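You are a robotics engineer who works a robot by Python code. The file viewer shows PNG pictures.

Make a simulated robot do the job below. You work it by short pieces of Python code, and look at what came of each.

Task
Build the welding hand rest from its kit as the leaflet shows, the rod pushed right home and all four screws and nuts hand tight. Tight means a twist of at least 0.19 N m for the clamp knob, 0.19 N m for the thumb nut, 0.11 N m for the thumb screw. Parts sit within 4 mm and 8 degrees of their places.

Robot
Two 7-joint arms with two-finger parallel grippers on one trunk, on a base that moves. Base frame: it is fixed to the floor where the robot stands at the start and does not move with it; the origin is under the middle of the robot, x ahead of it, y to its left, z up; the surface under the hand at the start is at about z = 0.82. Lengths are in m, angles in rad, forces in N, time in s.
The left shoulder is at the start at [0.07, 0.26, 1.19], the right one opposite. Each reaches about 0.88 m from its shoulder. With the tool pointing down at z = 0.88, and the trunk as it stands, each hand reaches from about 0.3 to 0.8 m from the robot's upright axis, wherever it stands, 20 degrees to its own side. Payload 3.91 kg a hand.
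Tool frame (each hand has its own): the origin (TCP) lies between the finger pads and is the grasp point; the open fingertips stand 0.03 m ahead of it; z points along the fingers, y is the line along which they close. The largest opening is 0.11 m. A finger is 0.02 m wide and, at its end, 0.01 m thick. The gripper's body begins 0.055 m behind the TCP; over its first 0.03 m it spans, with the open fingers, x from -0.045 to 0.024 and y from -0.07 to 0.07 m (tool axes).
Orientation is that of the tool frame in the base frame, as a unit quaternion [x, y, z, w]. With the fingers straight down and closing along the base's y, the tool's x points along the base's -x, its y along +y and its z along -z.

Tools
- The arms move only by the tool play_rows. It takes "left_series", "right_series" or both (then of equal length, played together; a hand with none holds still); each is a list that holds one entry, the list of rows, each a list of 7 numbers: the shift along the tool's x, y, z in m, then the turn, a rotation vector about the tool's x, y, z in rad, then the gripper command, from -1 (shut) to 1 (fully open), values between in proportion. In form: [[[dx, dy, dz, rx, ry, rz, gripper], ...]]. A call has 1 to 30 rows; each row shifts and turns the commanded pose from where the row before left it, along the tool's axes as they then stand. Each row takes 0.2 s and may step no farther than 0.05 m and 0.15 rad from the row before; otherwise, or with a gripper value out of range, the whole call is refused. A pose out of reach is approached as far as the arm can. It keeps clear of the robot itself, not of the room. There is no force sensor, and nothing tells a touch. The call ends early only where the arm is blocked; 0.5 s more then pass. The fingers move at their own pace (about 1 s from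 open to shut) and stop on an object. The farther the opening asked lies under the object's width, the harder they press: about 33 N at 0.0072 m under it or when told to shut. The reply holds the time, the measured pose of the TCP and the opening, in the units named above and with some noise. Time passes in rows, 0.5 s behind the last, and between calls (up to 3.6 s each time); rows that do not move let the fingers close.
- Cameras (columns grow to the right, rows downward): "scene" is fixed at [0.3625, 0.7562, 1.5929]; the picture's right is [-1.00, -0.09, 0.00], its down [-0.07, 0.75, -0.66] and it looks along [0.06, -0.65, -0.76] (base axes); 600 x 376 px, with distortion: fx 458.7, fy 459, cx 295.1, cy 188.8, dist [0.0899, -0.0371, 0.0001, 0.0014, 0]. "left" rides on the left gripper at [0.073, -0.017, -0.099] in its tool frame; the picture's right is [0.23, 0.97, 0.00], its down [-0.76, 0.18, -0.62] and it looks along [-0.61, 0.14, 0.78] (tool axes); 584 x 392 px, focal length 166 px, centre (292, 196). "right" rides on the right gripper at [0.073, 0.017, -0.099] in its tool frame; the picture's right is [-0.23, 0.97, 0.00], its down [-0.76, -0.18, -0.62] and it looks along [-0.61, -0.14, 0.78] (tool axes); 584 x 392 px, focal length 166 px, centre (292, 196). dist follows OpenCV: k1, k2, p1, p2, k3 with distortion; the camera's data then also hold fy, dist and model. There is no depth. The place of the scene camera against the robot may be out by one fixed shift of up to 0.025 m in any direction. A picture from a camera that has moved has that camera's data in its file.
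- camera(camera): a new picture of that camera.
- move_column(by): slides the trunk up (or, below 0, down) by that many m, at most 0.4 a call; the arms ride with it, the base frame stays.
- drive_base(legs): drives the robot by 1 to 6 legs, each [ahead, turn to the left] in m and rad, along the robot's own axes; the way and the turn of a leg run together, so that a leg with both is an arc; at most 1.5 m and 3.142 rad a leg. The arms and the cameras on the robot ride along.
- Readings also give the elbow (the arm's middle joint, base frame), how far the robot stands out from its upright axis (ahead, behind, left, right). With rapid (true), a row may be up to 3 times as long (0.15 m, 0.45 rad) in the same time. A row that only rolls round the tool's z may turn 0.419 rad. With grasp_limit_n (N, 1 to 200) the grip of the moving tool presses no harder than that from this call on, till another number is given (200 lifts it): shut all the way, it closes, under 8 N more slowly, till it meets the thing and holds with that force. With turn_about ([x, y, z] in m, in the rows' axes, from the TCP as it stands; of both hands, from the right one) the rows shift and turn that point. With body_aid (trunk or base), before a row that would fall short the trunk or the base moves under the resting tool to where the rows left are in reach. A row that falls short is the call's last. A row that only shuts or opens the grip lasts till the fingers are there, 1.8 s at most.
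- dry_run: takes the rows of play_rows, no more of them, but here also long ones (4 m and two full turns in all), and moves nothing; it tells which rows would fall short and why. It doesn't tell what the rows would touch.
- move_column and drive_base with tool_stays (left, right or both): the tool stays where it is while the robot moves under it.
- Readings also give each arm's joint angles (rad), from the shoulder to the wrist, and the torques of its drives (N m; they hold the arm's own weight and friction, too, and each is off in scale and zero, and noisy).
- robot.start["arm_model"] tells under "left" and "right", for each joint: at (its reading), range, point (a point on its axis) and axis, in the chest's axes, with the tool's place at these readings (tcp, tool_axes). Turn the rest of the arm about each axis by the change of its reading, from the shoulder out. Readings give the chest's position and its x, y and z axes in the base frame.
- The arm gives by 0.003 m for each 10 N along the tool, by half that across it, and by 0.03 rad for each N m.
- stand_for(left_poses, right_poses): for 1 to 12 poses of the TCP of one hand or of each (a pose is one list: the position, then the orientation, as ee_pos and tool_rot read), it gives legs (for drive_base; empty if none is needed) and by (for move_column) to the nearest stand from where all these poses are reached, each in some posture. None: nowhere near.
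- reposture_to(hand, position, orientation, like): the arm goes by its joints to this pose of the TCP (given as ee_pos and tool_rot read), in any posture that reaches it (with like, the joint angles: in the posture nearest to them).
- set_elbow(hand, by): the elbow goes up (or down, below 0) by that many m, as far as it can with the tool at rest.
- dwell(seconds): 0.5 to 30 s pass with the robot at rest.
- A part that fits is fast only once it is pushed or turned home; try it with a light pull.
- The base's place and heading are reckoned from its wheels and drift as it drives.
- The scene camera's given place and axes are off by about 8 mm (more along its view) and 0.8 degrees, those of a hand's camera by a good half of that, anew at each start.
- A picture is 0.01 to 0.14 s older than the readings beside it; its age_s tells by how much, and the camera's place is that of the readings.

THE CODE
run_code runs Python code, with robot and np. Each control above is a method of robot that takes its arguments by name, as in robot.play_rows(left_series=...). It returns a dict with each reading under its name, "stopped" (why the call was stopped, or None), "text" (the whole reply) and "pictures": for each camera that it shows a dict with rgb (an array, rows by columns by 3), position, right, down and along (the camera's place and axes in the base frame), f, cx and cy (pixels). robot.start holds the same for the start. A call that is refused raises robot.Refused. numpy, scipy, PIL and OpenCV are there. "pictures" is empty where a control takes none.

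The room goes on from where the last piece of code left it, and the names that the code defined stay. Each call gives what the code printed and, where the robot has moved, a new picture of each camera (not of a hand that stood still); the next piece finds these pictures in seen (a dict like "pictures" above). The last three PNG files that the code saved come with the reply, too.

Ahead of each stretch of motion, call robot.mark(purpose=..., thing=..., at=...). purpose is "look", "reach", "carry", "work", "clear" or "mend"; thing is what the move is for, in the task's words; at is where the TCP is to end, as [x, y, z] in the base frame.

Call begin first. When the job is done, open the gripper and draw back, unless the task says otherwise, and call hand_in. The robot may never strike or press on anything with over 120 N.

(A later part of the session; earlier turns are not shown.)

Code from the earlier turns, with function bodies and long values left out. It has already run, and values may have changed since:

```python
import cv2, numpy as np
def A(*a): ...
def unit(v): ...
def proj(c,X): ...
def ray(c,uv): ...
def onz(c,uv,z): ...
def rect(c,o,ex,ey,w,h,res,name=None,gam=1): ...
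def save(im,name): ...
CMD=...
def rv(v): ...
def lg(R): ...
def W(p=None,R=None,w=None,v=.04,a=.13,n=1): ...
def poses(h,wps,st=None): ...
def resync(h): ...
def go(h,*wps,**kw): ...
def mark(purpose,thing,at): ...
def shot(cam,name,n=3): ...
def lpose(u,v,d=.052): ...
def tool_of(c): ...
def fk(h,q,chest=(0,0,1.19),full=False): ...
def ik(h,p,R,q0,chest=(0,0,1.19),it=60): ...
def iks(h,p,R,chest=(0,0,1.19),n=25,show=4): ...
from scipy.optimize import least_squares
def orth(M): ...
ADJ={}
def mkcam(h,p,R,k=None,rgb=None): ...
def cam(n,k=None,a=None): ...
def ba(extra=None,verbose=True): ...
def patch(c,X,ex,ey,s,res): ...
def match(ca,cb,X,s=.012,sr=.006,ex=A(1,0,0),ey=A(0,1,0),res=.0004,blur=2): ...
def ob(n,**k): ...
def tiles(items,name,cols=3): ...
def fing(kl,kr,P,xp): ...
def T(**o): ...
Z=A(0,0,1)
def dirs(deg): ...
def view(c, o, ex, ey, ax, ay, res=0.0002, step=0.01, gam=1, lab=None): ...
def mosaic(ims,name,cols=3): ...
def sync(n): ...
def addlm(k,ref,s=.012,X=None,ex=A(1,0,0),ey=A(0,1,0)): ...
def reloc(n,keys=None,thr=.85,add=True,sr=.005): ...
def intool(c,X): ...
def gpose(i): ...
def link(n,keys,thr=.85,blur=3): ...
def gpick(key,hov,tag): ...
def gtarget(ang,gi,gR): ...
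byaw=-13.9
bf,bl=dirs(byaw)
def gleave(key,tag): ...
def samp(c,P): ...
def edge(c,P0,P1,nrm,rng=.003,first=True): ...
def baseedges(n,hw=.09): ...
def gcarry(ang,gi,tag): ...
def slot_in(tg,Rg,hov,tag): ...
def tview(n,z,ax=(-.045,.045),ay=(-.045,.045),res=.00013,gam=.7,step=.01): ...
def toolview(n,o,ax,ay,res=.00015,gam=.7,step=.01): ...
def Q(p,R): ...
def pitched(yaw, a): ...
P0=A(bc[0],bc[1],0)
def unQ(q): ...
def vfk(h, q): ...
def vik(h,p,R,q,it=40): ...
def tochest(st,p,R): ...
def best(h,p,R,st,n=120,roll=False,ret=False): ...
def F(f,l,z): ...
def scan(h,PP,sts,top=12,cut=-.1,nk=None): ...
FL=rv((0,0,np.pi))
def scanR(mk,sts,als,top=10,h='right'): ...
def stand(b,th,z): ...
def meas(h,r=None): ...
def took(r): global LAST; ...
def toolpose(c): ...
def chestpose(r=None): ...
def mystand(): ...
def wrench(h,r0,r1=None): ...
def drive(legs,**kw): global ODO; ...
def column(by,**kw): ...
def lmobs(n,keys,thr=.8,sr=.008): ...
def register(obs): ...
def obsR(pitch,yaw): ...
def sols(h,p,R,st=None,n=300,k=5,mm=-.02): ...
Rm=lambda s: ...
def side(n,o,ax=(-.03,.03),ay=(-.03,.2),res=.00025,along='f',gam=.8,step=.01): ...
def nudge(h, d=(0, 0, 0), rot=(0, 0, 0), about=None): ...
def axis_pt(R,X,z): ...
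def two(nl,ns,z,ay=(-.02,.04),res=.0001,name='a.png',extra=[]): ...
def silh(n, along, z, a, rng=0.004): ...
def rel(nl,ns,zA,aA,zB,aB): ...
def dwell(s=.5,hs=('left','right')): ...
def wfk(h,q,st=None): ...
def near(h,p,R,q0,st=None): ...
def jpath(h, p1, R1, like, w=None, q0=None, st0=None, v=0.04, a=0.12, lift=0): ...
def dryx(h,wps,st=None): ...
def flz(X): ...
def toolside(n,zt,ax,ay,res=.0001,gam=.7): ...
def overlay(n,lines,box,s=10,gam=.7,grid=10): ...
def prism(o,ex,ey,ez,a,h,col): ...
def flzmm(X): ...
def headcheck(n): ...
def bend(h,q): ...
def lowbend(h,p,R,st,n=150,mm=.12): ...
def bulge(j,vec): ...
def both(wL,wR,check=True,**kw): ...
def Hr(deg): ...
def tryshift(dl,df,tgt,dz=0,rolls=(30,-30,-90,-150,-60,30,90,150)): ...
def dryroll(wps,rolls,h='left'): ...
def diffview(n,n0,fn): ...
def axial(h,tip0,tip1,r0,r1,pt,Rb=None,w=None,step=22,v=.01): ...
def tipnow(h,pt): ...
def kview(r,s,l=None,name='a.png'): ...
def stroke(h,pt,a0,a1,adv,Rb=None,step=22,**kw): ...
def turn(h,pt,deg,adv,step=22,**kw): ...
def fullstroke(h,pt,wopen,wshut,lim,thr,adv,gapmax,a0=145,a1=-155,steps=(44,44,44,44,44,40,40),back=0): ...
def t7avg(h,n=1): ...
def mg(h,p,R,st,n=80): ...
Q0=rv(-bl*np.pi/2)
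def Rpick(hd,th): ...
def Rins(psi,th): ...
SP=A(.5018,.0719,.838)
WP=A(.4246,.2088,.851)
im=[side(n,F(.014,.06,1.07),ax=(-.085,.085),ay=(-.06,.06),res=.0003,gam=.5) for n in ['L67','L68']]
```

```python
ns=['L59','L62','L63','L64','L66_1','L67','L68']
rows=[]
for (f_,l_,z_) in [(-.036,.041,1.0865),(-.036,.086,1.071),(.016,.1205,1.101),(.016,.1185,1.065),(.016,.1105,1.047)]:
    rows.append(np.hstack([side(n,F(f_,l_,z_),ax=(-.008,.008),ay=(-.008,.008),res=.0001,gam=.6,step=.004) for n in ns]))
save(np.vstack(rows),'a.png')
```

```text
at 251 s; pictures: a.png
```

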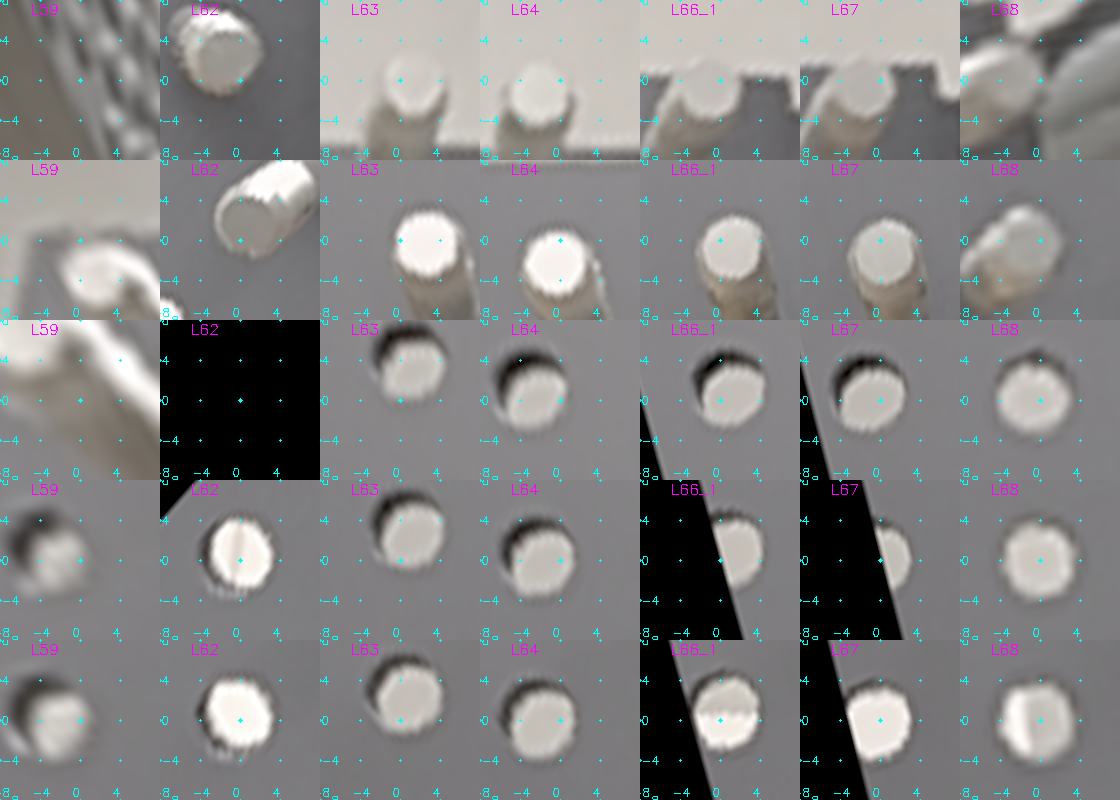

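```python
org={'t1':(-.036,.041,1.0865),'t2':(-.036,.086,1.071),'h1':(.016,.1205,1.101),'h2':(.016,.1185,1.065),'h3':(.016,.1105,1.047)}
ob={'t1':{'L62':(-1.2,2),'L63':(1.4,-.5),'L64':(-2.1,-1.5),'L66_1':(-.9,-.8),'L67':(-1.7,-.8),'L68':(-3.2,.2)},
't2':{'L59':(1.5,-3.5),'L62':(.8,1.3),'L63':(2.6,-.4),'L64':(-.5,-2.3),'L66_1':(1.3,-.7),'L67':(.4,-1.1),'L68':(-.9,-.3)},
'h1':{'L63':(1.4,3.1),'L64':(-2.4,.3),'L66_1':(1.3,.5),'L67':(-.8,.1),'L68':(-.7,.3)},
'h2':{'L59':(-2.3,-.5),'L62':(.1,.7),'L63':(1.3,2.4),'L64':(-1.7,-.2),'L68':(-.1,0)},
'h3':{'L59':(-2,-.7),'L62':(-.2,.6),'L63':(1,2.1),'L64':(-1.7,-.2),'L66_1':(.7,1),'L67':(-.2,-.2),'L68':(-.2,-.1)}}
UV=[(k,n,proj(cam(n),F(*org[k])-bl*x*1e-3+Z*y*1e-3)) for k in ob for n,(x,y) in ob[k].items()]
ks=list(org)
sg={'L59':.0015,'L62':.0015,'L63':.002,'L64':.001,'L66_1':.0015,'L67':.0007,'L68':.0007}
def fres(x):
    X={k:F(*(np.array(org[k])+x[3*i:3*i+3])) for i,k in enumerate(ks)};a=x[15:].reshape(-1,6)
    cs={n:cam(n,None,a[i]) for i,n in enumerate(ns)}
    r=[(proj(cs[n],X[k])-uv)/.15 for k,n,uv in UV]
    r+=[a[i]/([sg[n]]*3+[.003]*3) for i,n in enumerate(ns)]
    r+=[A(x[0]-x[3],x[6]-x[9],x[9]-x[12])/.0007,A(x[9]/.001)]
    return np.concatenate(r)
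s=least_squares(fres,np.zeros(15+6*len(ns)),x_scale=1e-3)
HEAD={k:np.array(org[k])+s.x[3*i:3*i+3] for i,k in enumerate(ks)}
C=np.linalg.inv(s.jac.T@s.jac)
for i,k in enumerate(ks):print(k,np.round(HEAD[k]*1e3,1),np.round(np.sqrt(np.diag(C)[3*i:3*i+3])*1e3,1))
print(np.round(s.fun[:2*len(UV)].std()*.15,2));print(np.round(s.x[15:].reshape(-1,6)*1e3,1))
mosaic([side('R49',F(-.02,.06,1.075),ax=(-.04,.04),ay=(-.04,.04),res=.00016,along='l'),side('S36',F(-.02,.086,1.071),ax=(-.04,.04),ay=(-.04,.04),res=.00016,along='l')],'a.png')
```

```text
t1 [ -31.2   41.3 1088.2] [0.7 0.5 0.5]
t2 [ -32.1   86.  1071.4] [0.7 0.4 0.5]
h1 [  15.9  121.  1101.6] [0.9 0.5 0.6]
h2 [  15.8  118.6 1065.4] [0.9 0.5 0.5]
h3 [  15.7  110.8 1047.3] [0.9 0.4 0.4]
0.11
[[ 0.3 -1.2  1.3  1.4 -0.3 -1.3]
 [-0.7 -0.3  0.2 -0.   2.8  4.3]
 [ 1.4  1.7  0.  -8.3  6.1 -2.6]
 [ 0.5 -1.1  0.4  7.1  0.8 -1.8]
 [-0.9  0.8 -0.3 -8.2 -3.4  3.7]
 [-0.   0.3 -0.1  5.3 -2.  -2. ]
 [-0.   0.2 -0.3  3.  -4.1 -1.1]]
at 251 s; pictures: a.png
```

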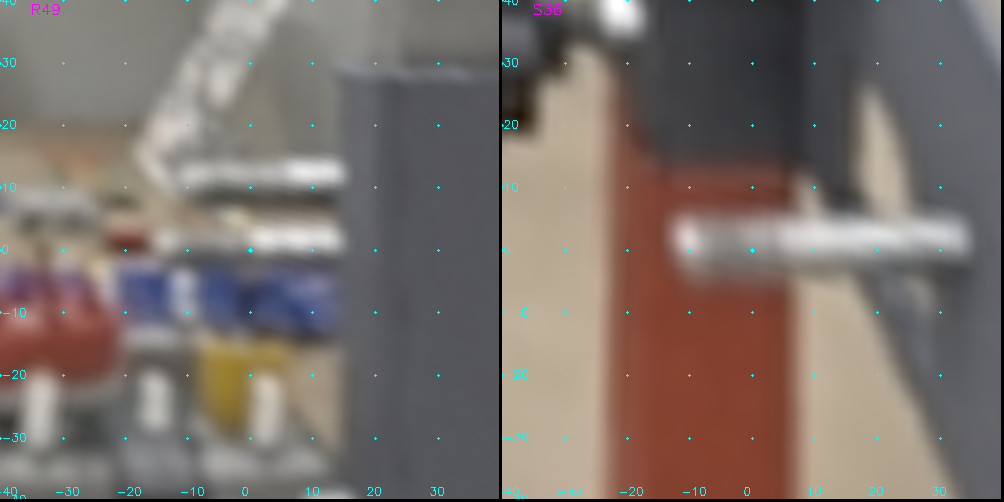

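```python
def boxpts(x,y,z,d=.008):
    g=[np.linspace(a,b,max(2,int(np.ceil((b-a)/d))+1)) for a,b in (x,y,z)];P=np.stack(np.meshgrid(*g,indexing='ij'),-1)
    m=np.zeros(P.shape[:3],bool);m[[0,-1]]=1;m[:,[0,-1]]=1;m[:,:,[0,-1]]=1;return P[m]
def handpts(h,w):
    sy=-1 if h=='left' else 1;out={}
    out['finger']=np.vstack([boxpts((-.01,.01),sorted((s*w/2,s*(w/2+t))),zz,.004) for s in(1,-1) for t,zz in((.0095,(0,.03)),(.015,(-.055,0)))])
    out['body']=np.vstack([boxpts((-.045,.024),(-.07,.07),(-.085,-.055)),boxpts((-.05,.04),(-.07,.07),(-.12,-.085))])
    out['cam']=boxpts((.05,.1),(sy*.016-.025,sy*.016+.025),(-.13,-.085))
    a=np.linspace(0,2*np.pi,24,endpoint=False);out['wrist']=np.array([(.048*np.cos(t),.048*np.sin(t),z) for t in a for z in np.arange(-.24,-.11,.01)])
    return out
OBST={'plate':((.013,.019),(0,.136),(1.028,1.114)),'post':((-.016,.016),(-.016,.016),(.82,1.142)),'knob':((-.045,-.016),(-.016,.018),(1.029,1.063)),
 'stud1':((-.033,.014),(.037,.0455),(1.084,1.0925)),'stud2':((-.033,.014),(.082,.09),(1.067,1.0755)),'table':((-.22,.6),(-1,1),(.7,.82)),'foot':((-.1,.1),(-.1,.1),(.8,.832)),'disc':((-.04,.04),(-.04,.04),(.8,.89)),
 'tray':((-.14,.03),(.17,.47),(.8,.838))}
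def toflz(P): return (np.asarray(P)-A(P0[0],P0[1],0))@np.array([bf,bl,Z]).T
def clear(h,wps,st=None,skip=(),show=.03):
    ps=poses(h,wps,st);res={}
    for i,(p,R,g) in enumerate(ps):
        for part,X in handpts(h,(g+1)*.055).items():
            Y=toflz(p+X@R.T)
            for k,b in OBST.items():
                if k in skip: continue
                b=np.array(b);d=np.linalg.norm(np.maximum(0,np.maximum(b[:,0]-Y,Y-b[:,1])),axis=1).min()
                if d<res.get((part,k),(show,0))[0]:res[part,k]=(d,i)
    print(len(ps),'rows;',{'%s-%s'%k:(round(d*1e3),i) for k,(d,i) in res.items()})
print(poses('left',[W(w=.04)])[0][2])
SP=A(.5018,.0719,.838);Rsp=Rpick(-45,40)
def slerp(R0,R1,t): return R0@rv(lg(R0.T@R1)*t)
Rc=CMD['left']['R'];print(np.degrees(np.linalg.norm(lg(Rc.T@Rsp))))
pg=SP-Rsp[:,2]*.024
hov=pg-Rsp[:,2]*.035+bl*.008
wps=[W(F(-.085,.13,1.02),slerp(Rc,Rsp,.3),w=.036),W(F(-.03,.18,.94),slerp(Rc,Rsp,.8),w=.034),W(hov,Rsp,w=.034)]
clear('left',wps+[W(pg,Rsp,w=.034)]);dryx('left',wps+[W(pg,Rsp,w=.034)])
mosaic([view('L68',A(.5018,.0719,.846),-bl,bf,(-.02,.02),(-.03,.02),.0001,.005),side('L68',A(.5018,.0719,.833),(-.02,.02),(-.025,.025),.0001,step=.005)],'a.png')
```

```text
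-0.2727272727272727
118.92875742947508
18 rows; {'finger-stud2': (29, 2), 'cam-plate': (27, 15), 'finger-tray': (30, 16), 'finger-table': (7, 17), 'finger-foot': (8, 17)}
18 every row is in reach
Traceback (most recent call last):
  File "code122", line 33, in <module>
    mosaic([view('L68',A(.5018,.0719,.846),-bl,bf,(-.02,.02),(-.03,.02),.0001,.005),side('L68',A(.5018,.0719,.833),(-.02,.02),(-.025,.025),.0001,step=.005)],'a.png')
            ~~~~^^^^^^^^^^^^^^^^^^^^^^^^^^^^^^^^^^^^^^^^^^^^^^^^^^^^^^^^^^^^^^^^^^^
  File "code18", line 13, in view
    o=np.array(o,float);im=rect(c,o+ex*ax[0]+ey*ay[1],ex,-ey,ax[1]-ax[0],ay[1]-ay[0],res,gam=gam)
                           ~~~~^^^^^^^^^^^^^^^^^^^^^^^^^^^^^^^^^^^^^^^^^^^^^^^^^^^^^^^^^^^^^^^^^^
TypeError: 'numpy.ndarray' object is not callable
at 251 s; pictures: scene
```

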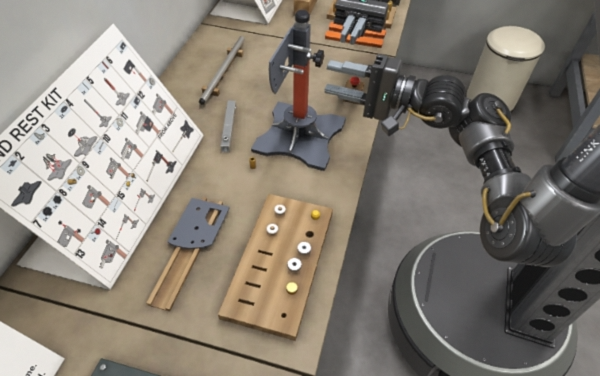

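```python
import types
fn={k:v for k,v in globals().items() if isinstance(v,types.FunctionType) and v.__module__==view.__module__}
def names(co):
    s=set(co.co_names)
    for c in co.co_consts:
        if isinstance(c,types.CodeType): s|=names(c)
    return s
used={}
for k,v in fn.items():
    for n in names(v.__code__):
        if n in globals(): used.setdefault(n,[]).append(k)
print({n:(type(globals()[n]).__name__,u[:4]) for n,u in used.items() if not isinstance(globals()[n],(types.FunctionType,types.ModuleType,type))})
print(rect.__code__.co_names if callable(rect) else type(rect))
```

```text
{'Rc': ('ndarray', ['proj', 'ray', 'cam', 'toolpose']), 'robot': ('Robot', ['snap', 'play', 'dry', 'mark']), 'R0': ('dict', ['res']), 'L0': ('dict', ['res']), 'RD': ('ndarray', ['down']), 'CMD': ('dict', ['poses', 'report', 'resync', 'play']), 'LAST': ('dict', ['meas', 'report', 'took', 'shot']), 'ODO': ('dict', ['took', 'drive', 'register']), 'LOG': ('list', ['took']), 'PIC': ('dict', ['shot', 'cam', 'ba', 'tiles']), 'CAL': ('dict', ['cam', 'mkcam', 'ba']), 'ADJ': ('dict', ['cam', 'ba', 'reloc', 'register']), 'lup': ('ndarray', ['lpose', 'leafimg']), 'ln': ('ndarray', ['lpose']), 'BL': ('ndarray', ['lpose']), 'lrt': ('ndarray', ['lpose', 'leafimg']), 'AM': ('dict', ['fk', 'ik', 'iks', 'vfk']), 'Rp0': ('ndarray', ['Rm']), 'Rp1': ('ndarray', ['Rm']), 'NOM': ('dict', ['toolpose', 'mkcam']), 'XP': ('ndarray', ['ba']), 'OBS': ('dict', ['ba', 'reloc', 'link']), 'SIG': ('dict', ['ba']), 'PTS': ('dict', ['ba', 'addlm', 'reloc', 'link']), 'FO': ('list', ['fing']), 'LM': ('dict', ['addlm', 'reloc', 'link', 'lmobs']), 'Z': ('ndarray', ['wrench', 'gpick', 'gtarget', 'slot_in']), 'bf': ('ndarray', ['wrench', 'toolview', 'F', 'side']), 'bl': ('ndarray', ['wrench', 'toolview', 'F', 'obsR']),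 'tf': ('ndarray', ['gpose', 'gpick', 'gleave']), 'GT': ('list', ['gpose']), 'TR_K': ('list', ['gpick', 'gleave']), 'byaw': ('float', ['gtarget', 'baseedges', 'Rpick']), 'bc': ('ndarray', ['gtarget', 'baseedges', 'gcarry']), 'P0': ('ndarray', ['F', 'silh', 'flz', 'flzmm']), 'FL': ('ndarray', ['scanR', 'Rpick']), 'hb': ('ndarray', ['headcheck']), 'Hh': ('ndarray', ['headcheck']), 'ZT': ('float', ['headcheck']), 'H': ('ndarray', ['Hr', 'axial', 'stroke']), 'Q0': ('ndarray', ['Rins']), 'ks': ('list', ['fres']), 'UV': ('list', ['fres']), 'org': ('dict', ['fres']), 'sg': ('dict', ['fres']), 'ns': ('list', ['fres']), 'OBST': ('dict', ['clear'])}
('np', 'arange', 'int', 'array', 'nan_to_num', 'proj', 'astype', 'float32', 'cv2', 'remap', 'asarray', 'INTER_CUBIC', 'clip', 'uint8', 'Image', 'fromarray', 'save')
at 251 s; pictures: none, as the robot has not moved
```

```python
import dis,gc
old=[o for o in gc.get_objects() if isinstance(o,types.FunctionType) and o.__name__=='Rc'];print(old)
for f in (proj,ray,toolpose,cam):
    print(f.__name__,' '.join('%s'%(i.argrepr or i.opname) for i in dis.get_instructions(f) if i.opname not in('RESUME','PUSH_NULL')));print()
```

```text
[]
proj np asarray X float CALL X, X shape None -1 BINARY_SLICE sh X reshape + NULL|self -1 3 CALL c 'position' BINARY_SUBSCR - Rc + NULL c CALL T @ q np where q None None BUILD_SLICE 2 BUILD_TUPLE BINARY_SUBSCR 0.0001 > q None None BUILD_SLICE 2 BUILD_TUPLE BINARY_SUBSCR np nan CALL z q None None BUILD_SLICE 0 BUILD_TUPLE BINARY_SUBSCR z / x, q None None BUILD_SLICE 1 BUILD_TUPLE BINARY_SUBSCR z / y 'dist' c CONTAINS_OP to L1 c 'dist' BINARY_SUBSCR UNPACK_SEQUENCE k1, k2 p1, p2 k3, x x * y, y * + r2 1 k1, r2 * + k2, r2 * r2 * + k3, r2 3 ** * + g x, g * 2 p1 * x * y * + p2, r2 2 x * x * + * + y, g * p1, r2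 2 y * y * + * + 2 p2 * x * y * + y, x np stack c 'f' BINARY_SUBSCR x * c 'cx' BINARY_SUBSCR + c get + NULL|self 'fy' c 'f' BINARY_SUBSCR CALL y * c 'cy' BINARY_SUBSCR + BUILD_LIST -1 CALL reshape + NULL|self sh (2,) + CALL RETURN_VALUE

ray uv UNPACK_SEQUENCE u, v 'dist' c CONTAINS_OP to L1 np array c 'f' BINARY_SUBSCR 0 c 'cx' BINARY_SUBSCR BUILD_LIST 0 c 'fy' BINARY_SUBSCR c 'cy' BINARY_SUBSCR BUILD_LIST BUILD_LIST (0, 0, 1) LIST_EXTEND BUILD_LIST CALL K cv2 undistortPoints np array u, v BUILD_LIST BUILD_LIST BUILD_LIST float CALL K np array c 'dist' BINARY_SUBSCR CALL CALL (0, 0) BINARY_SUBSCR UNPACK_SEQUENCE x, y to L2 u, c 'cx' BINARY_SUBSCR - c 'f' BINARY_SUBSCR / v, c 'cy' BINARY_SUBSCR - c 'f' BINARY_SUBSCR / y, x unit + NULL Rc + NULL c CALL T A + NULL x, y 1 CALL @ CALL RETURN_VALUE

toolpose c 'cam' BINARY_SUBSCR h, c 'rd' BINARY_SUBSCR get + NULL|self 'odo' np eye + NULL|self 3 CALL np zeros + NULL|self 3 CALL ('R', 't') BUILD_CONST_KEY_MAP CALL o 'tp0' c CONTAINS_OP to L1 NOM h BINARY_SUBSCR UNPACK_SEQUENCE t, C orth + NULL Rc + NULL c CALL CALL T C @ R1, c 'position' BINARY_SUBSCR R1, t @ - p1 np array + NULL|self c 'rd' BINARY_SUBSCR h '_ee_pos' + BINARY_SUBSCR CALL p2 Rot from_quat + NULL|self c 'rd' BINARY_SUBSCR h '_tool_rot' + BINARY_SUBSCR CALL as_matrix + NULL|self CALL R2, p1 p2 + 2 / R1 rv + NULL 0.5 lg + NULL R1 T R2 @ CALL * CALL @ BUILD_TUPLE c 'tp0' STORE_SUBSCR c 'tp0' BINARY_SUBSCR UNPACK_SEQUENCE p, R o 'R' BINARY_SUBSCR p @ o 't' BINARY_SUBSCR + o 'R' BINARY_SUBSCR R @ BUILD_TUPLE RETURN_VALUE

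cam PIC n BINARY_SUBSCR c, c 'cam' BINARY_SUBSCR h, k to L1 CAL h BINARY_SUBSCR to L2 k k h 'scene' bool(==) to L3 PIC 'S0' BINARY_SUBSCR s rv + NULL k 3 6 BINARY_SLICE CALL orth + NULL Rc + NULL s CALL CALL @ M dict + NULL s 'position' BINARY_SUBSCR k None 3 BINARY_SLICE + M 0 BINARY_SUBSCR M 1 BINARY_SUBSCR M 2 BINARY_SUBSCR s 'f' BINARY_SUBSCR 1 k 6 BINARY_SUBSCR + * s 'fy' BINARY_SUBSCR 1 k 6 BINARY_SUBSCR + * s 'cx' BINARY_SUBSCR s 'cy' BINARY_SUBSCR s 'dist' BINARY_SUBSCR c 'rgb' BINARY_SUBSCR h ('position', 'right', 'down', 'along', 'f', 'fy', 'cx', 'cy', 'dist', 'rgb', 'cam') CALL_KW RETURN_VALUE toolpose + NULL c CALL UNPACK_SEQUENCE p, R a to L4 ADJ get + NULL|self n np zeros + NULL|self 6 CALL CALL to L5 a a mkcam + NULL h, p a None 3 BINARY_SLICE + rv + NULL a 3 None BINARY_SLICE CALL R @ k, c 'rgb' BINARY_SUBSCR CALL RETURN_VALUE
at 251 s; pictures: none, as the robot has not moved
```

```python
def Rc(c): return np.array([c['right'],c['down'],c['along']],float)
BAK={k:v for k,v in globals().items() if isinstance(v,types.FunctionType) or k in('H','FL','Z','bf','bl','P0','RD','Q0','NOM','CAL','AM','byaw')}
def guard():
    for k,v in BAK.items():
        if isinstance(v,types.FunctionType):
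            if not callable(globals()[k]): print('restored',k);globals()[k]=v
        elif globals()[k] is not v: print('CHANGED',k)
print(sorted(k for k in BAK if len(k)<=4))
mosaic([view('L68',A(.5018,.0719,.846),-bl,bf,(-.02,.02),(-.03,.02),.0001,.005),side('L68',A(.5018,.0719,.833),(-.02,.02),(-.025,.025),.0001,step=.005),side('S36',A(.5018,.0719,.833),(-.02,.02),(-.025,.025),.0001,'l',step=.005)],'a.png')
```

```text
['A', 'AM', 'CAL', 'F', 'FL', 'G', 'H', 'Hr', 'NOM', 'P0', 'Q', 'Q0', 'RD', 'Rc', 'Rins', 'Rm', 'Rz', 'T', 'W', 'Z', 'ba', 'bend', 'best', 'bf', 'bl', 'both', 'byaw', 'cam', 'dirs', 'down', 'dry', 'dryx', 'edge', 'f', 'fing', 'fk', 'flz', 'fres', 'go', 'ik', 'iks', 'leaf', 'lg', 'link', 'mark', 'meas', 'mg', 'near', 'obsR', 'onz', 'orth', 'play', 'proj', 'ray', 'rect', 'rel', 'res', 'rv', 'samp', 'save', 'scan', 'shot', 'side', 'silh', 'snap', 'sols', 'sync', 'took', 'top', 'tri', 'turn', 'two', 'unQ', 'unit', 'up', 'v', 'vfk', 'view', 'vik', 'wfk']
at 251 s; pictures: a.png
```

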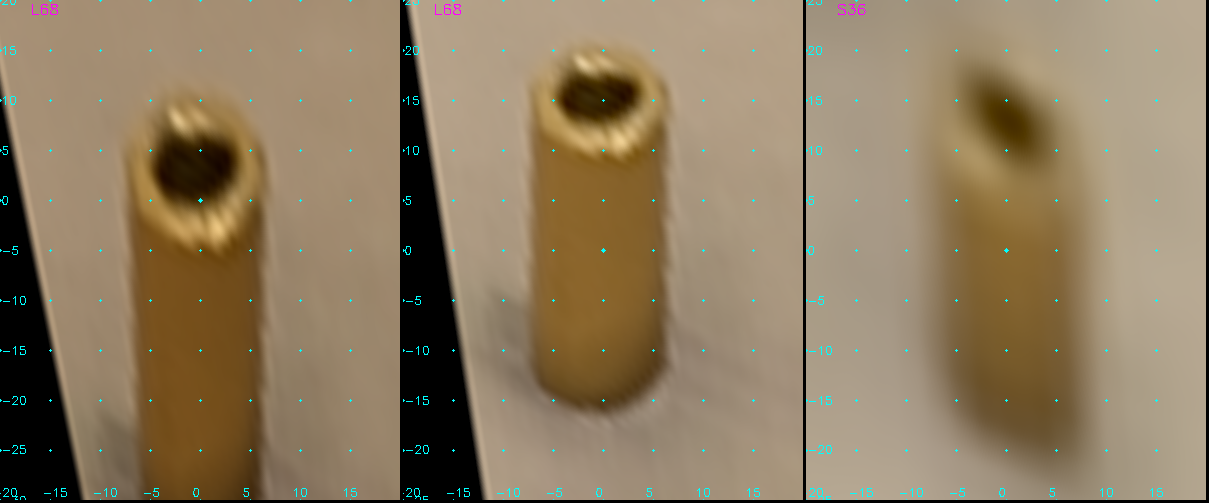

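```python
mark('reach','brass spacer',pg)
go('left',*wps)
shot('left','L69');shot('scene','S37')
mosaic([view('L69',A(.5018,.0719,.846),-bl,bf,(-.02,.02),(-.025,.025),.0001,.005),side('L68',A(.5018,.0719,.833),(-.02,.02),(-.025,.025),.0001,step=.005)],'a.png');print(flzmm(cam('L69')['position']))
```

```text
left t=254.8 p [0.4865 0.1098 0.8826] dp mm [ 2.4 -2.4 -0.6] dR deg [-0.23 -0.08  0.01] gap 0.0343 q [ 1.04  0.65 -1.59  1.18 -0.43  0.   -1.97] tq [20.7, 3.97, 6.14, 0.04, 1.5, 0.01, -0.09] ch 1.3597
[  50.   178.4 1004.3]
at 255 s; pictures: scene, right, left, a.png
```

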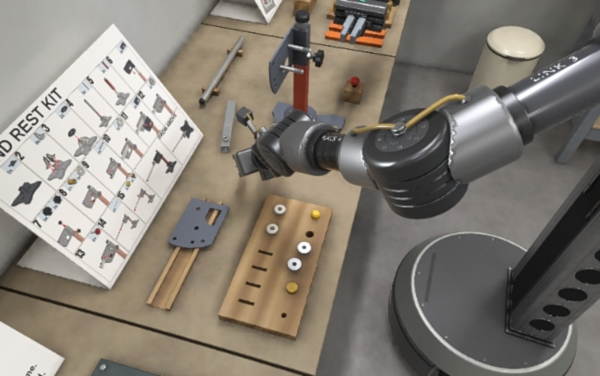

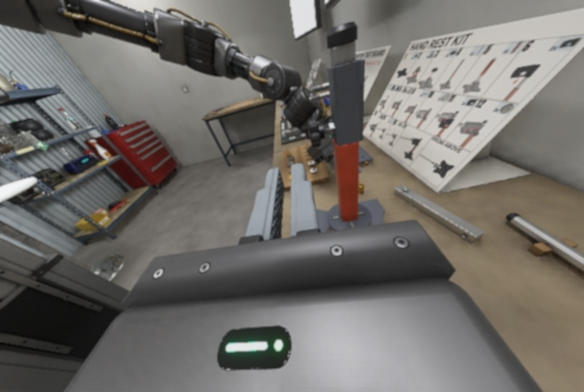

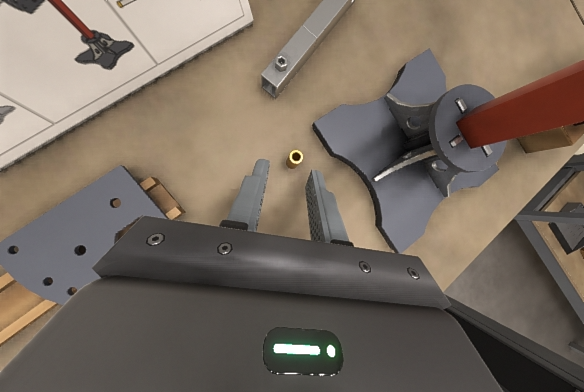

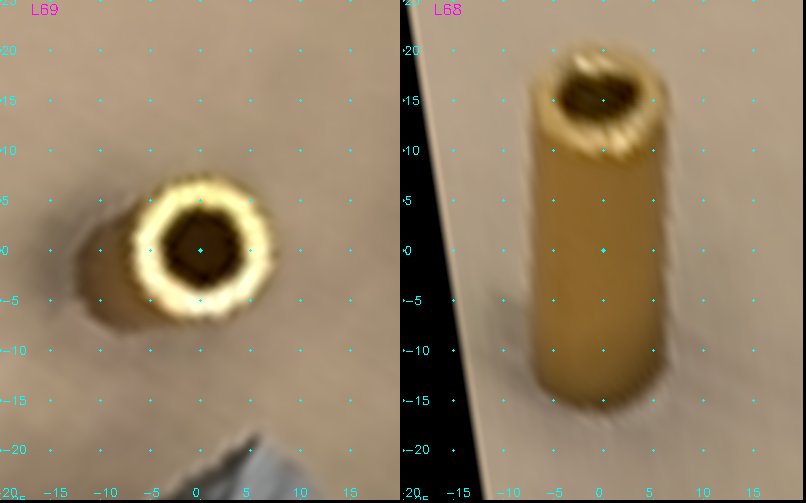

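```python
print(flzmm(onz(cam('L69'),(314,122),.828)),flzmm(onz(cam('L69'),(355,168),.828)))
sync('L69')
SP=A(.5018,.0719,.840)+bl*.0003+bf*.0002
pg=SP-Rsp[:,2]*.024
go('left',W(pg-Rsp[:,2]*.012,Rsp,w=.03,v=.03),W(pg,Rsp,w=.03,v=.012))
shot('left','L70')
mosaic([view('L70',SP+Z*.008,Rsp[:,1],unit(Rsp[:,0]*A(1,1,0)),(-.03,.03),(-.025,.025),.0001,.005)],'a.png');print(np.round(intool(cam('L70'),SP)*1e3,1))
```

```text
[ 89.6  86.8 828. ] [ 21.2  75.4 828. ]
sync left [ 2.2 -2.9 -0.5] [-0.24 -0.03 -0.04]
left t=255.8 p [0.4925 0.0883 0.8585] dp mm [-1.6  2.9  0.1] dR deg [ 0.28  0.01 -0.14] gap 0.0307 q [ 1.03  0.55 -1.6   1.05 -0.41  0.03 -1.99] tq [21.17, 3.79, 5.41, -0.27, 1.64, -0.04, -0.14] ch 1.3589
[ 1.2  0.3 26.3]
at 256 s; pictures: scene, right, left, a.png
```

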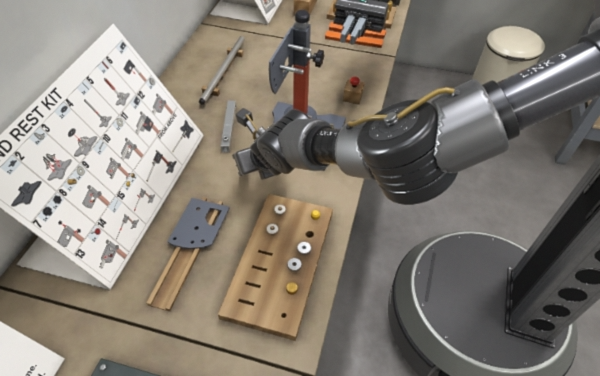

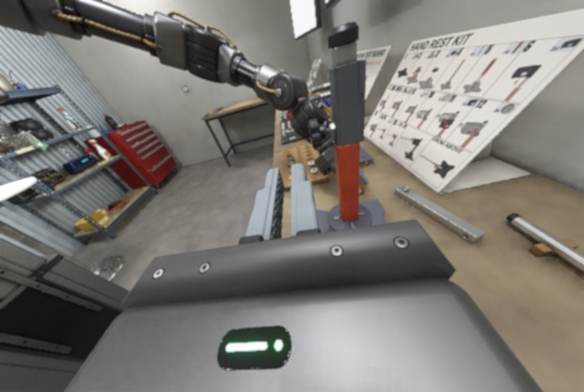

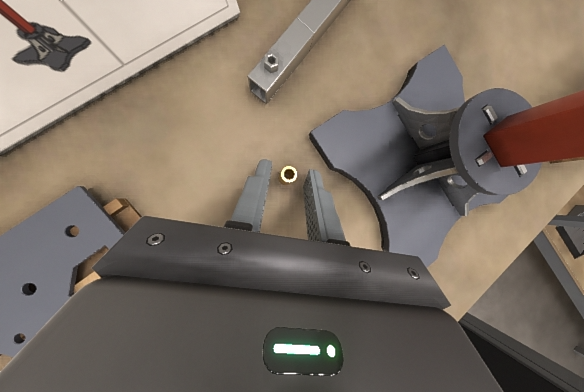

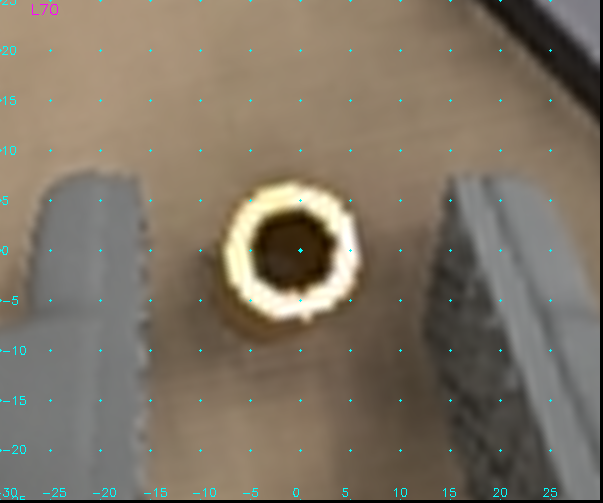

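```python
sync('L70')
go('left',W(CMD['left']['p']+Rsp[:,2]*.002,Rsp,w=.024),W(w=0.,n=1),grasp_limit_n=20)
shot('left','L71');c=cam('L71')
mosaic([view('L71',SP+Z*.008,Rsp[:,1],unit(Rsp[:,0]*A(1,1,0)),(-.03,.03),(-.025,.025),.0001,.005)],'a.png');print(np.round(intool(c,SP)*1e3,1),np.round(c['R'].T@-Z,3))
for psi in [-125,-115,-105,-95]:
  for f_ in [-.068,-.005]:
    R=Rins(psi,40);print('ins',psi,f_);sols('left',F(f_,.086,1.0714)-R[:,2]*.024,R,k=2,mm=.05)
```

```text
sync left [-1.   2.1  1. ] [ 0.26 -0.05 -0.1 ]
left t=257.0 p [0.492  0.0859 0.8578] dp mm [-1.8 -0.5 -0.1] dR deg [-0.32 -0.02 -0.03] gap 0.0124 q [ 1.02  0.54 -1.6   1.03 -0.4   0.05 -2.  ] tq [20.68, 3.46, 5.36, -0.21, 1.71, -0.06, -0.16] ch 1.3589
[ 1.  -0.5 24. ] [-0.647 -0.003  0.763]
ins -125 -0.068
  none, best 0.04
ins -125 -0.005
  m 0.07 [ 0.21 -0.18 -0.5   1.26  0.97  0.62 -2.4 ] elbow z 1.00
  m 0.19 [ 0.29 -0.1  -0.72  1.18  1.23  0.49 -2.25] elbow z 1.01
  m 0.08 [ 0.35 -0.06 -0.87  1.12  1.39  0.37 -2.16] elbow z 1.01
ins -115 -0.068
  m 0.07 [ 0.13  0.01 -0.79  1.42  1.18  0.55 -2.47] elbow z 0.99
  m 0.13 [ 0.19  0.06 -0.93  1.38  1.34  0.47 -2.41] elbow z 0.99
  m 0.11 [ 0.2   0.06 -0.95  1.38  1.36  0.46 -2.4 ] elbow z 0.99
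ins -115 -0.005
  m 0.06 [ 0.2  -0.12 -0.51  1.26  0.9   0.67 -2.53] elbow z 1.00
  m 0.22 [ 0.31 -0.03 -0.79  1.16  1.24  0.51 -2.32] elbow z 1.01
  m 0.07 [ 0.37  0.   -0.96  1.1   1.4   0.39 -2.23] elbow z 1.01
ins -105 -0.068
  m 0.05 [ 0.03 -0.01 -0.56  1.49  0.8   0.7  -2.76] elbow z 0.98
  m 0.24 [ 0.17  0.11 -0.89  1.41  1.22  0.54 -2.55] elbow z 0.99
  m 0.06 [ 0.26  0.15 -1.07  1.36  1.41  0.43 -2.47] elbow z 1.00
ins -105 -0.005
  m 0.07 [ 0.21 -0.03 -0.58  1.26  0.89  0.68 -2.62] elbow z 1.00
  m 0.23 [ 0.32  0.05 -0.87  1.16  1.23  0.52 -2.41] elbow z 1.01
  m 0.07 [ 0.39  0.08 -1.04  1.09  1.4   0.4  -2.32] elbow z 1.01
ins -95 -0.068
  m 0.05 [ 0.01  0.04 -0.5   1.53  0.62  0.72 -2.95] elbow z 0.98
  m 0.31 [ 0.17  0.18 -0.91  1.44  1.15  0.56 -2.69] elbow z 0.99
  m 0.10 [ 0.27  0.23 -1.12  1.38  1.36  0.45 -2.6 ] elbow z 1.00
ins -95 -0.005
  m 0.05 [ 0.15 -0.02 -0.43  1.33  0.56  0.75 -2.91] elbow z 0.99
  m 0.26 [ 0.33  0.12 -0.92  1.19  1.19  0.54 -2.54] elbow z 1.01
  m 0.05 [ 0.43  0.16 -1.16  1.1   1.41  0.37 -2.41] elbow z 1.02
at 257 s; pictures: scene, left, a.png
```

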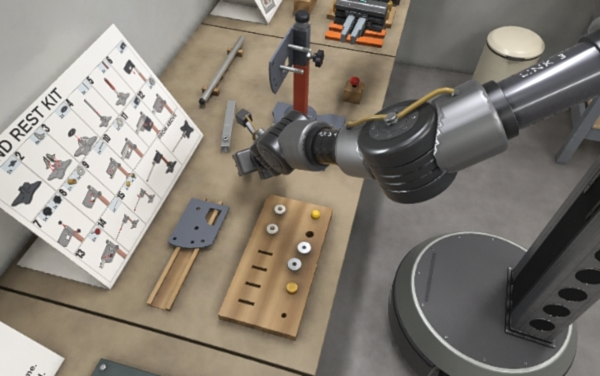

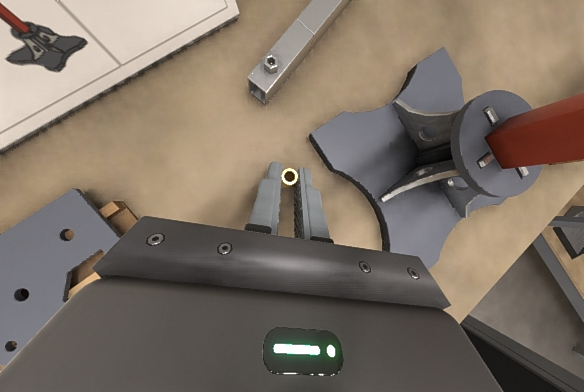

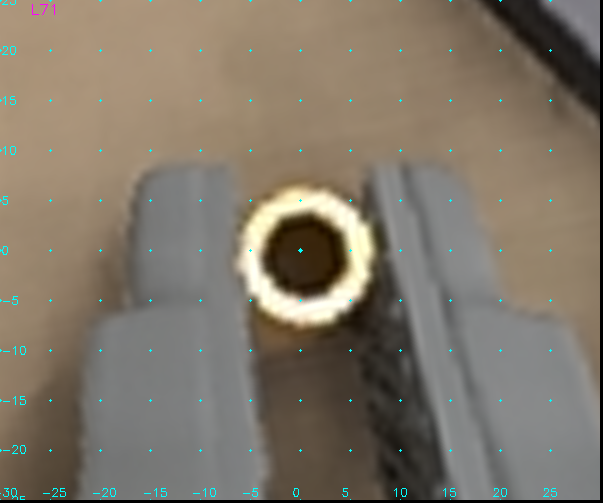

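```python
xh=unit(Rsp[:,0]*A(1,1,0))
sp_top=intool(c,SP+Z*.008+Rsp[:,1]*.0006-xh*.0004);sp_a=c['R'].T@-Z;sp_a[1]=0;sp_a=unit(sp_a);sp_lead=sp_top+sp_a*.026;print(np.round(sp_top*1e3,1),np.round(sp_lead*1e3,1))
def align(R,a,d):
    u=R@a;x=np.cross(u,d);return rv(unit(x)*np.arcsin(np.linalg.norm(x)))@R
Ri=align(Rins(-97,40),sp_a,bf)
R0_=CMD['left']['R'];p0_=CMD['left']['p']
hv=F(-.046,.086,1.0714-.013)-Ri@sp_lead
wps=[W(p0_+Z*.018-R0_[:,2]*.012,R0_,v=.025),W(F(-.02,.17,.93),slerp(R0_,Ri,.25)),W(F(-.078,.135,1.0),slerp(R0_,Ri,.72)),W(hv,Ri,v=.03)]
fin=[W(F(.0135,.086,1.0714)-Ri@sp_lead,Ri)]
clear('left',wps);clear('left',wps+fin);dryx('left',wps+fin);print(flzmm(hv))
```

```text
[ 5.9  0.1 17.7] [-10.9   0.1  37.5]
17 rows; {'finger-table': (22, 0), 'cam-plate': (10, 2), 'finger-stud2': (23, 16)}
19 rows; {'finger-table': (22, 0), 'cam-plate': (10, 2), 'finger-stud2': (0, 17), 'finger-plate': (6, 18), 'body-post': (19, 18), 'body-knob': (15, 18)}
19 every row is in reach
[ -81.7   84.2 1042.6]
at 257 s; pictures: scene
```

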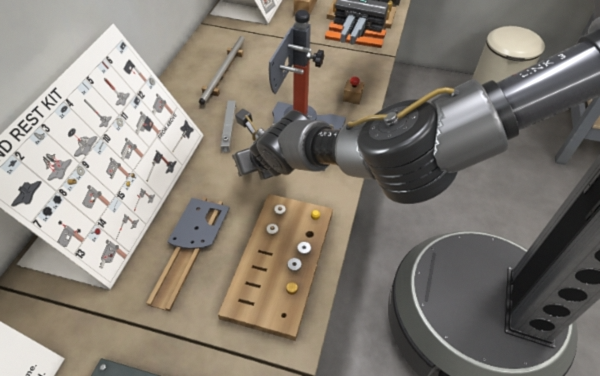

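```python
wps=[W(p0_+Z*.012-R0_[:,2]*.008+bl*.004,R0_,v=.025),W(F(.01,.185,.895),slerp(R0_,Ri,.12)),W(F(-.055,.175,.95),slerp(R0_,Ri,.45)),W(F(-.085,.13,1.01),slerp(R0_,Ri,.8)),W(hv,Ri,v=.03)]
clear('left',wps);ok=dryx('left',wps+fin)
if ok:
    mark('carry','brass spacer',F(.0135,.086,1.0714)-Ri@sp_lead)
    go('left',*wps)
    shot('left','L72');shot('right','R50');shot('scene','S38')
    mosaic([side('L72',F(-.032,.086,1.0714),(-.03,.06),(-.035,.035),.00014,gam=.6),side('R50',F(-.032,.086,1.0714),(-.05,.02),(-.035,.035),.00014,'l')],'a.png');print(flzmm(cam('L72')['position']))
```

```text
16 rows; {'finger-table': (27, 0), 'cam-plate': (22, 1), 'finger-tray': (25, 1), 'finger-stud2': (23, 15)}
18 every row is in reach
left t=260.7 p [0.3451 0.0606 1.0418] dp mm [-0.9 -1.3 -0.8] dR deg [-0.01  0.08  0.1 ] gap 0.0124 q [ 0.24  0.16 -1.03  1.29  1.33  0.52 -2.52] tq [11.97, -1.92, 1.43, 4.16, 1.09, 0.72, -0.15] ch 1.3608
[-203.5   96.  1035. ]
at 261 s; pictures: scene, right, left, a.png
```

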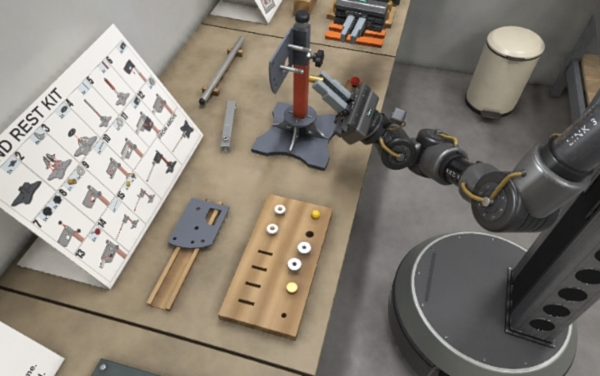

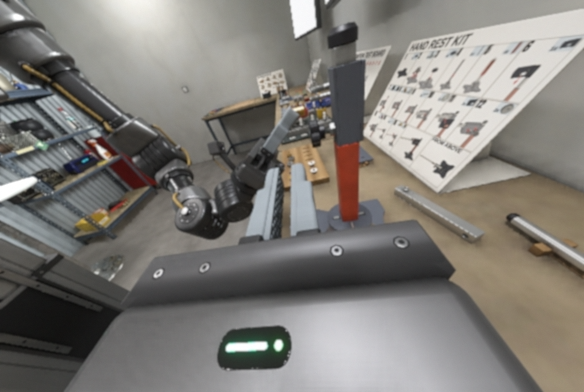

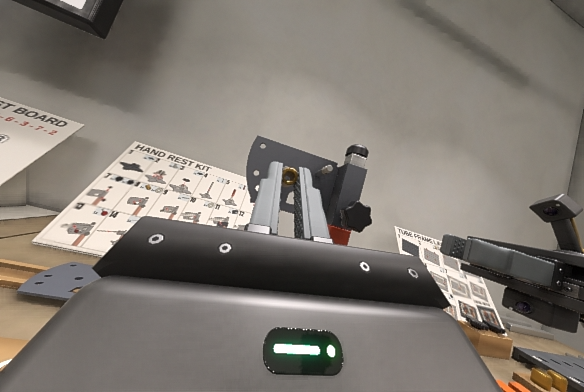

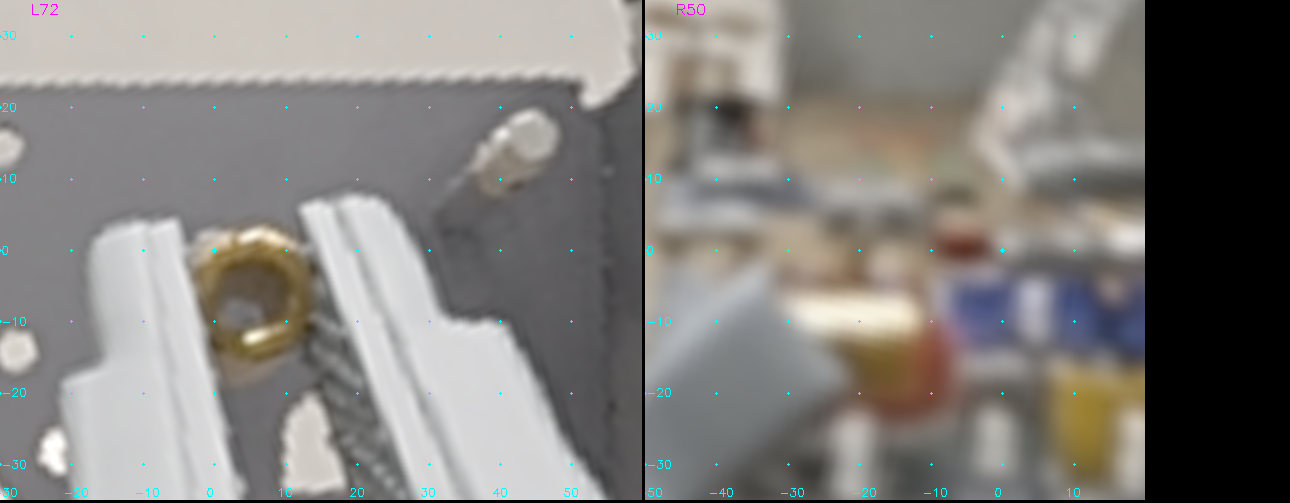

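```python
def circ(o,n,r,k=48):
    n=unit(n);e1=unit(np.cross(n,A(.3,.2,.93)));e2=np.cross(n,e1);return [o+r*(np.cos(t)*e1+np.sin(t)*e2) for t in np.linspace(0,2*np.pi,k+1)]
def headlines(col=(255,0,255)):
    return [(circ(F(*HEAD[k]),bf,.0031 if k[0]=='t' else .0037),col) for k in HEAD]
def boxaround(n,X,w,h):
    uv=proj(cam(n),X);return A(int(uv[0]-w),int(uv[1]-h),int(uv[0]+w),int(uv[1]+h)).astype(int)
c=cam('L72');tw=lambda x:c['p']+c['R']@x;ax_=c['R']@sp_a
L=[(circ(tw(sp_top),ax_,.0065),(0,255,0)),(circ(tw(sp_top),ax_,.0043),(0,255,0)),(circ(tw(sp_lead),ax_,.0065),(0,255,255)),(circ(tw(sp_lead),ax_,.0043),(0,255,255))]+headlines()
print(flzmm(tw(sp_top)),flzmm(tw(sp_lead)))
b=boxaround('L72',tw(sp_top),42,36)
b2=boxaround('R50',tw(sp_lead),22,20)
mosaic([overlay('L72',L,b,s=10,grid=0),overlay('R50',L,b2,s=12,grid=0)],'a.png')
```

```text
[ -72.1   84.1 1058. ] [ -46.1   84.1 1058. ]
Traceback (most recent call last):
  File "code131", line 12, in <module>
    mosaic([overlay('L72',L,b,s=10,grid=0),overlay('R50',L,b2,s=12,grid=0)],'a.png')
            ~~~~~~~^^^^^^^^^^^^^^^^^^^^^^^
  File "code80", line 3, in overlay
    c=cam(n) if isinstance(n,str) else n;im=up(c['rgb'],box,s,None,grid,gam)
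                                            ~~^^^^^^^^^^^^^^^^^^^^^^^^^^^^^^
ValueError: The truth value of an array with more than one element is ambiguous. Use a.any() or a.all()
at 261 s; pictures: none, as the robot has not moved
```

```python
def boxaround(n,X,w,h):
    uv=proj(cam(n),X);return (int(uv[0]-w),int(uv[1]-h),int(uv[0]+w),int(uv[1]+h))
b=boxaround('L72',tw(sp_top),42,36)
b2=boxaround('R50',tw(sp_lead),22,20)
mosaic([overlay('L72',L,b,s=10,grid=0),overlay('R50',L,b2,s=12,grid=0)],'a.png')
```

```text
at 261 s; pictures: a.png
```

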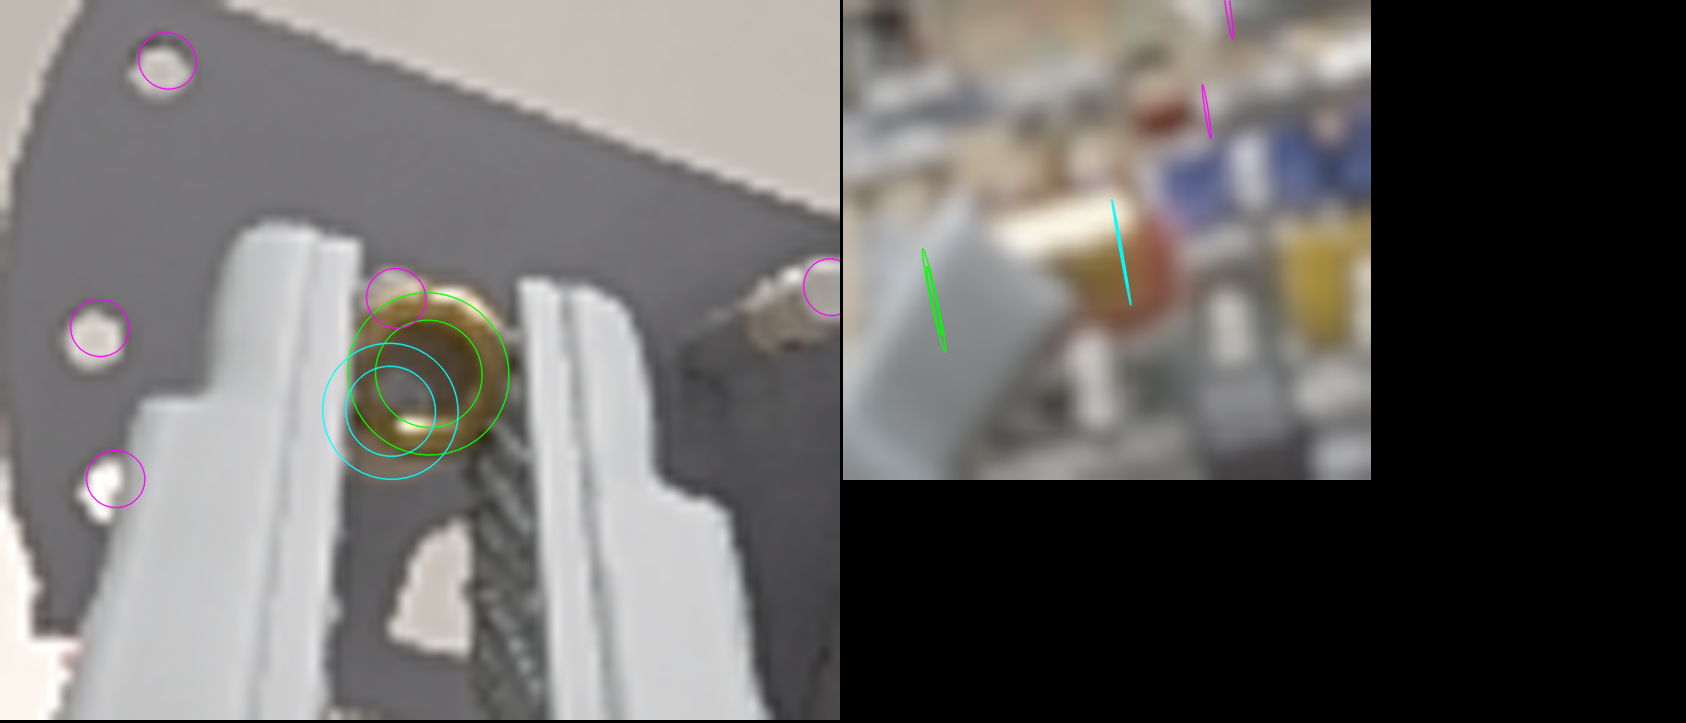

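```python
def headfit(n,obs,pr=True):
    # obs: {feature:(x right,y up) mm offset seen in the plane of the feature}; adjusts the picture's pose so that it agrees with the head model
    c0=cam(n);U={k:proj(c0,F(*HEAD[k])-bl*x*1e-3+Z*y*1e-3) for k,(x,y) in obs.items()}
    def f_(a): c1=cam(n,None,a);return np.r_[np.concatenate([(proj(c1,F(*HEAD[k]))-U[k])/.2 for k in U]),a/([.001]*3+[.004]*3)]
    s_=least_squares(f_,np.zeros(6),x_scale=1e-3);ADJ[n]=s_.x
    if pr:print('headfit',n,np.round(toflz(s_.x[:3]+A(P0[0],P0[1],0))*1e3,1),np.round(np.degrees(s_.x[3:]),2),np.round(s_.fun[:-6]*.2,2))
def headtiles(ns,keys=('t1','t2','h1','h2','h3'),gam=.6):
    return np.vstack([np.hstack([side(n,F(*HEAD[k]),ax=(-.008,.008),ay=(-.008,.008),res=.00008,gam=gam,step=.004) for k in keys]) for n in ns])
sync('L72')
p1,R1=nudge('left',(0,2.2,12.8))
go('left',W(p1+bf*.004-Z*.002,R1,v=.012),W(p1+bf*.0105,R1,v=.012))
shot('left','L73');shot('right','R51')
c=cam('L73');ax_=c['R']@sp_a
L=[(circ(tw(sp_top),ax_,.0043),(0,255,0)),(circ(tw(sp_lead),ax_,.0043),(0,255,255))]+headlines()
print(flzmm(tw(sp_top)),flzmm(tw(sp_lead)))
mosaic([headtiles(['L72','L73']),overlay('R51',L,boxaround('R51',tw(sp_lead),18,14),s=14,grid=0)],'a.png')
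```

```text
sync left [-0.6 -1.9 -0.4] [0.01 0.08 0.11]
left t=261.8 p [0.3564 0.0614 1.0553] dp mm [0.2 1.8 0.3] dR deg [-0.03 -0.1  -0.01] gap 0.0124 q [ 0.23  0.17 -0.95  1.35  1.23  0.53 -2.59] tq [11.55, -0.92, 1.08, 4.3, 1.03, 0.63, -0.13] ch 1.3608
[ -61.7   88.1 1071.4] [ -35.7   88.2 1071.4]
at 262 s; pictures: scene, right, left
```

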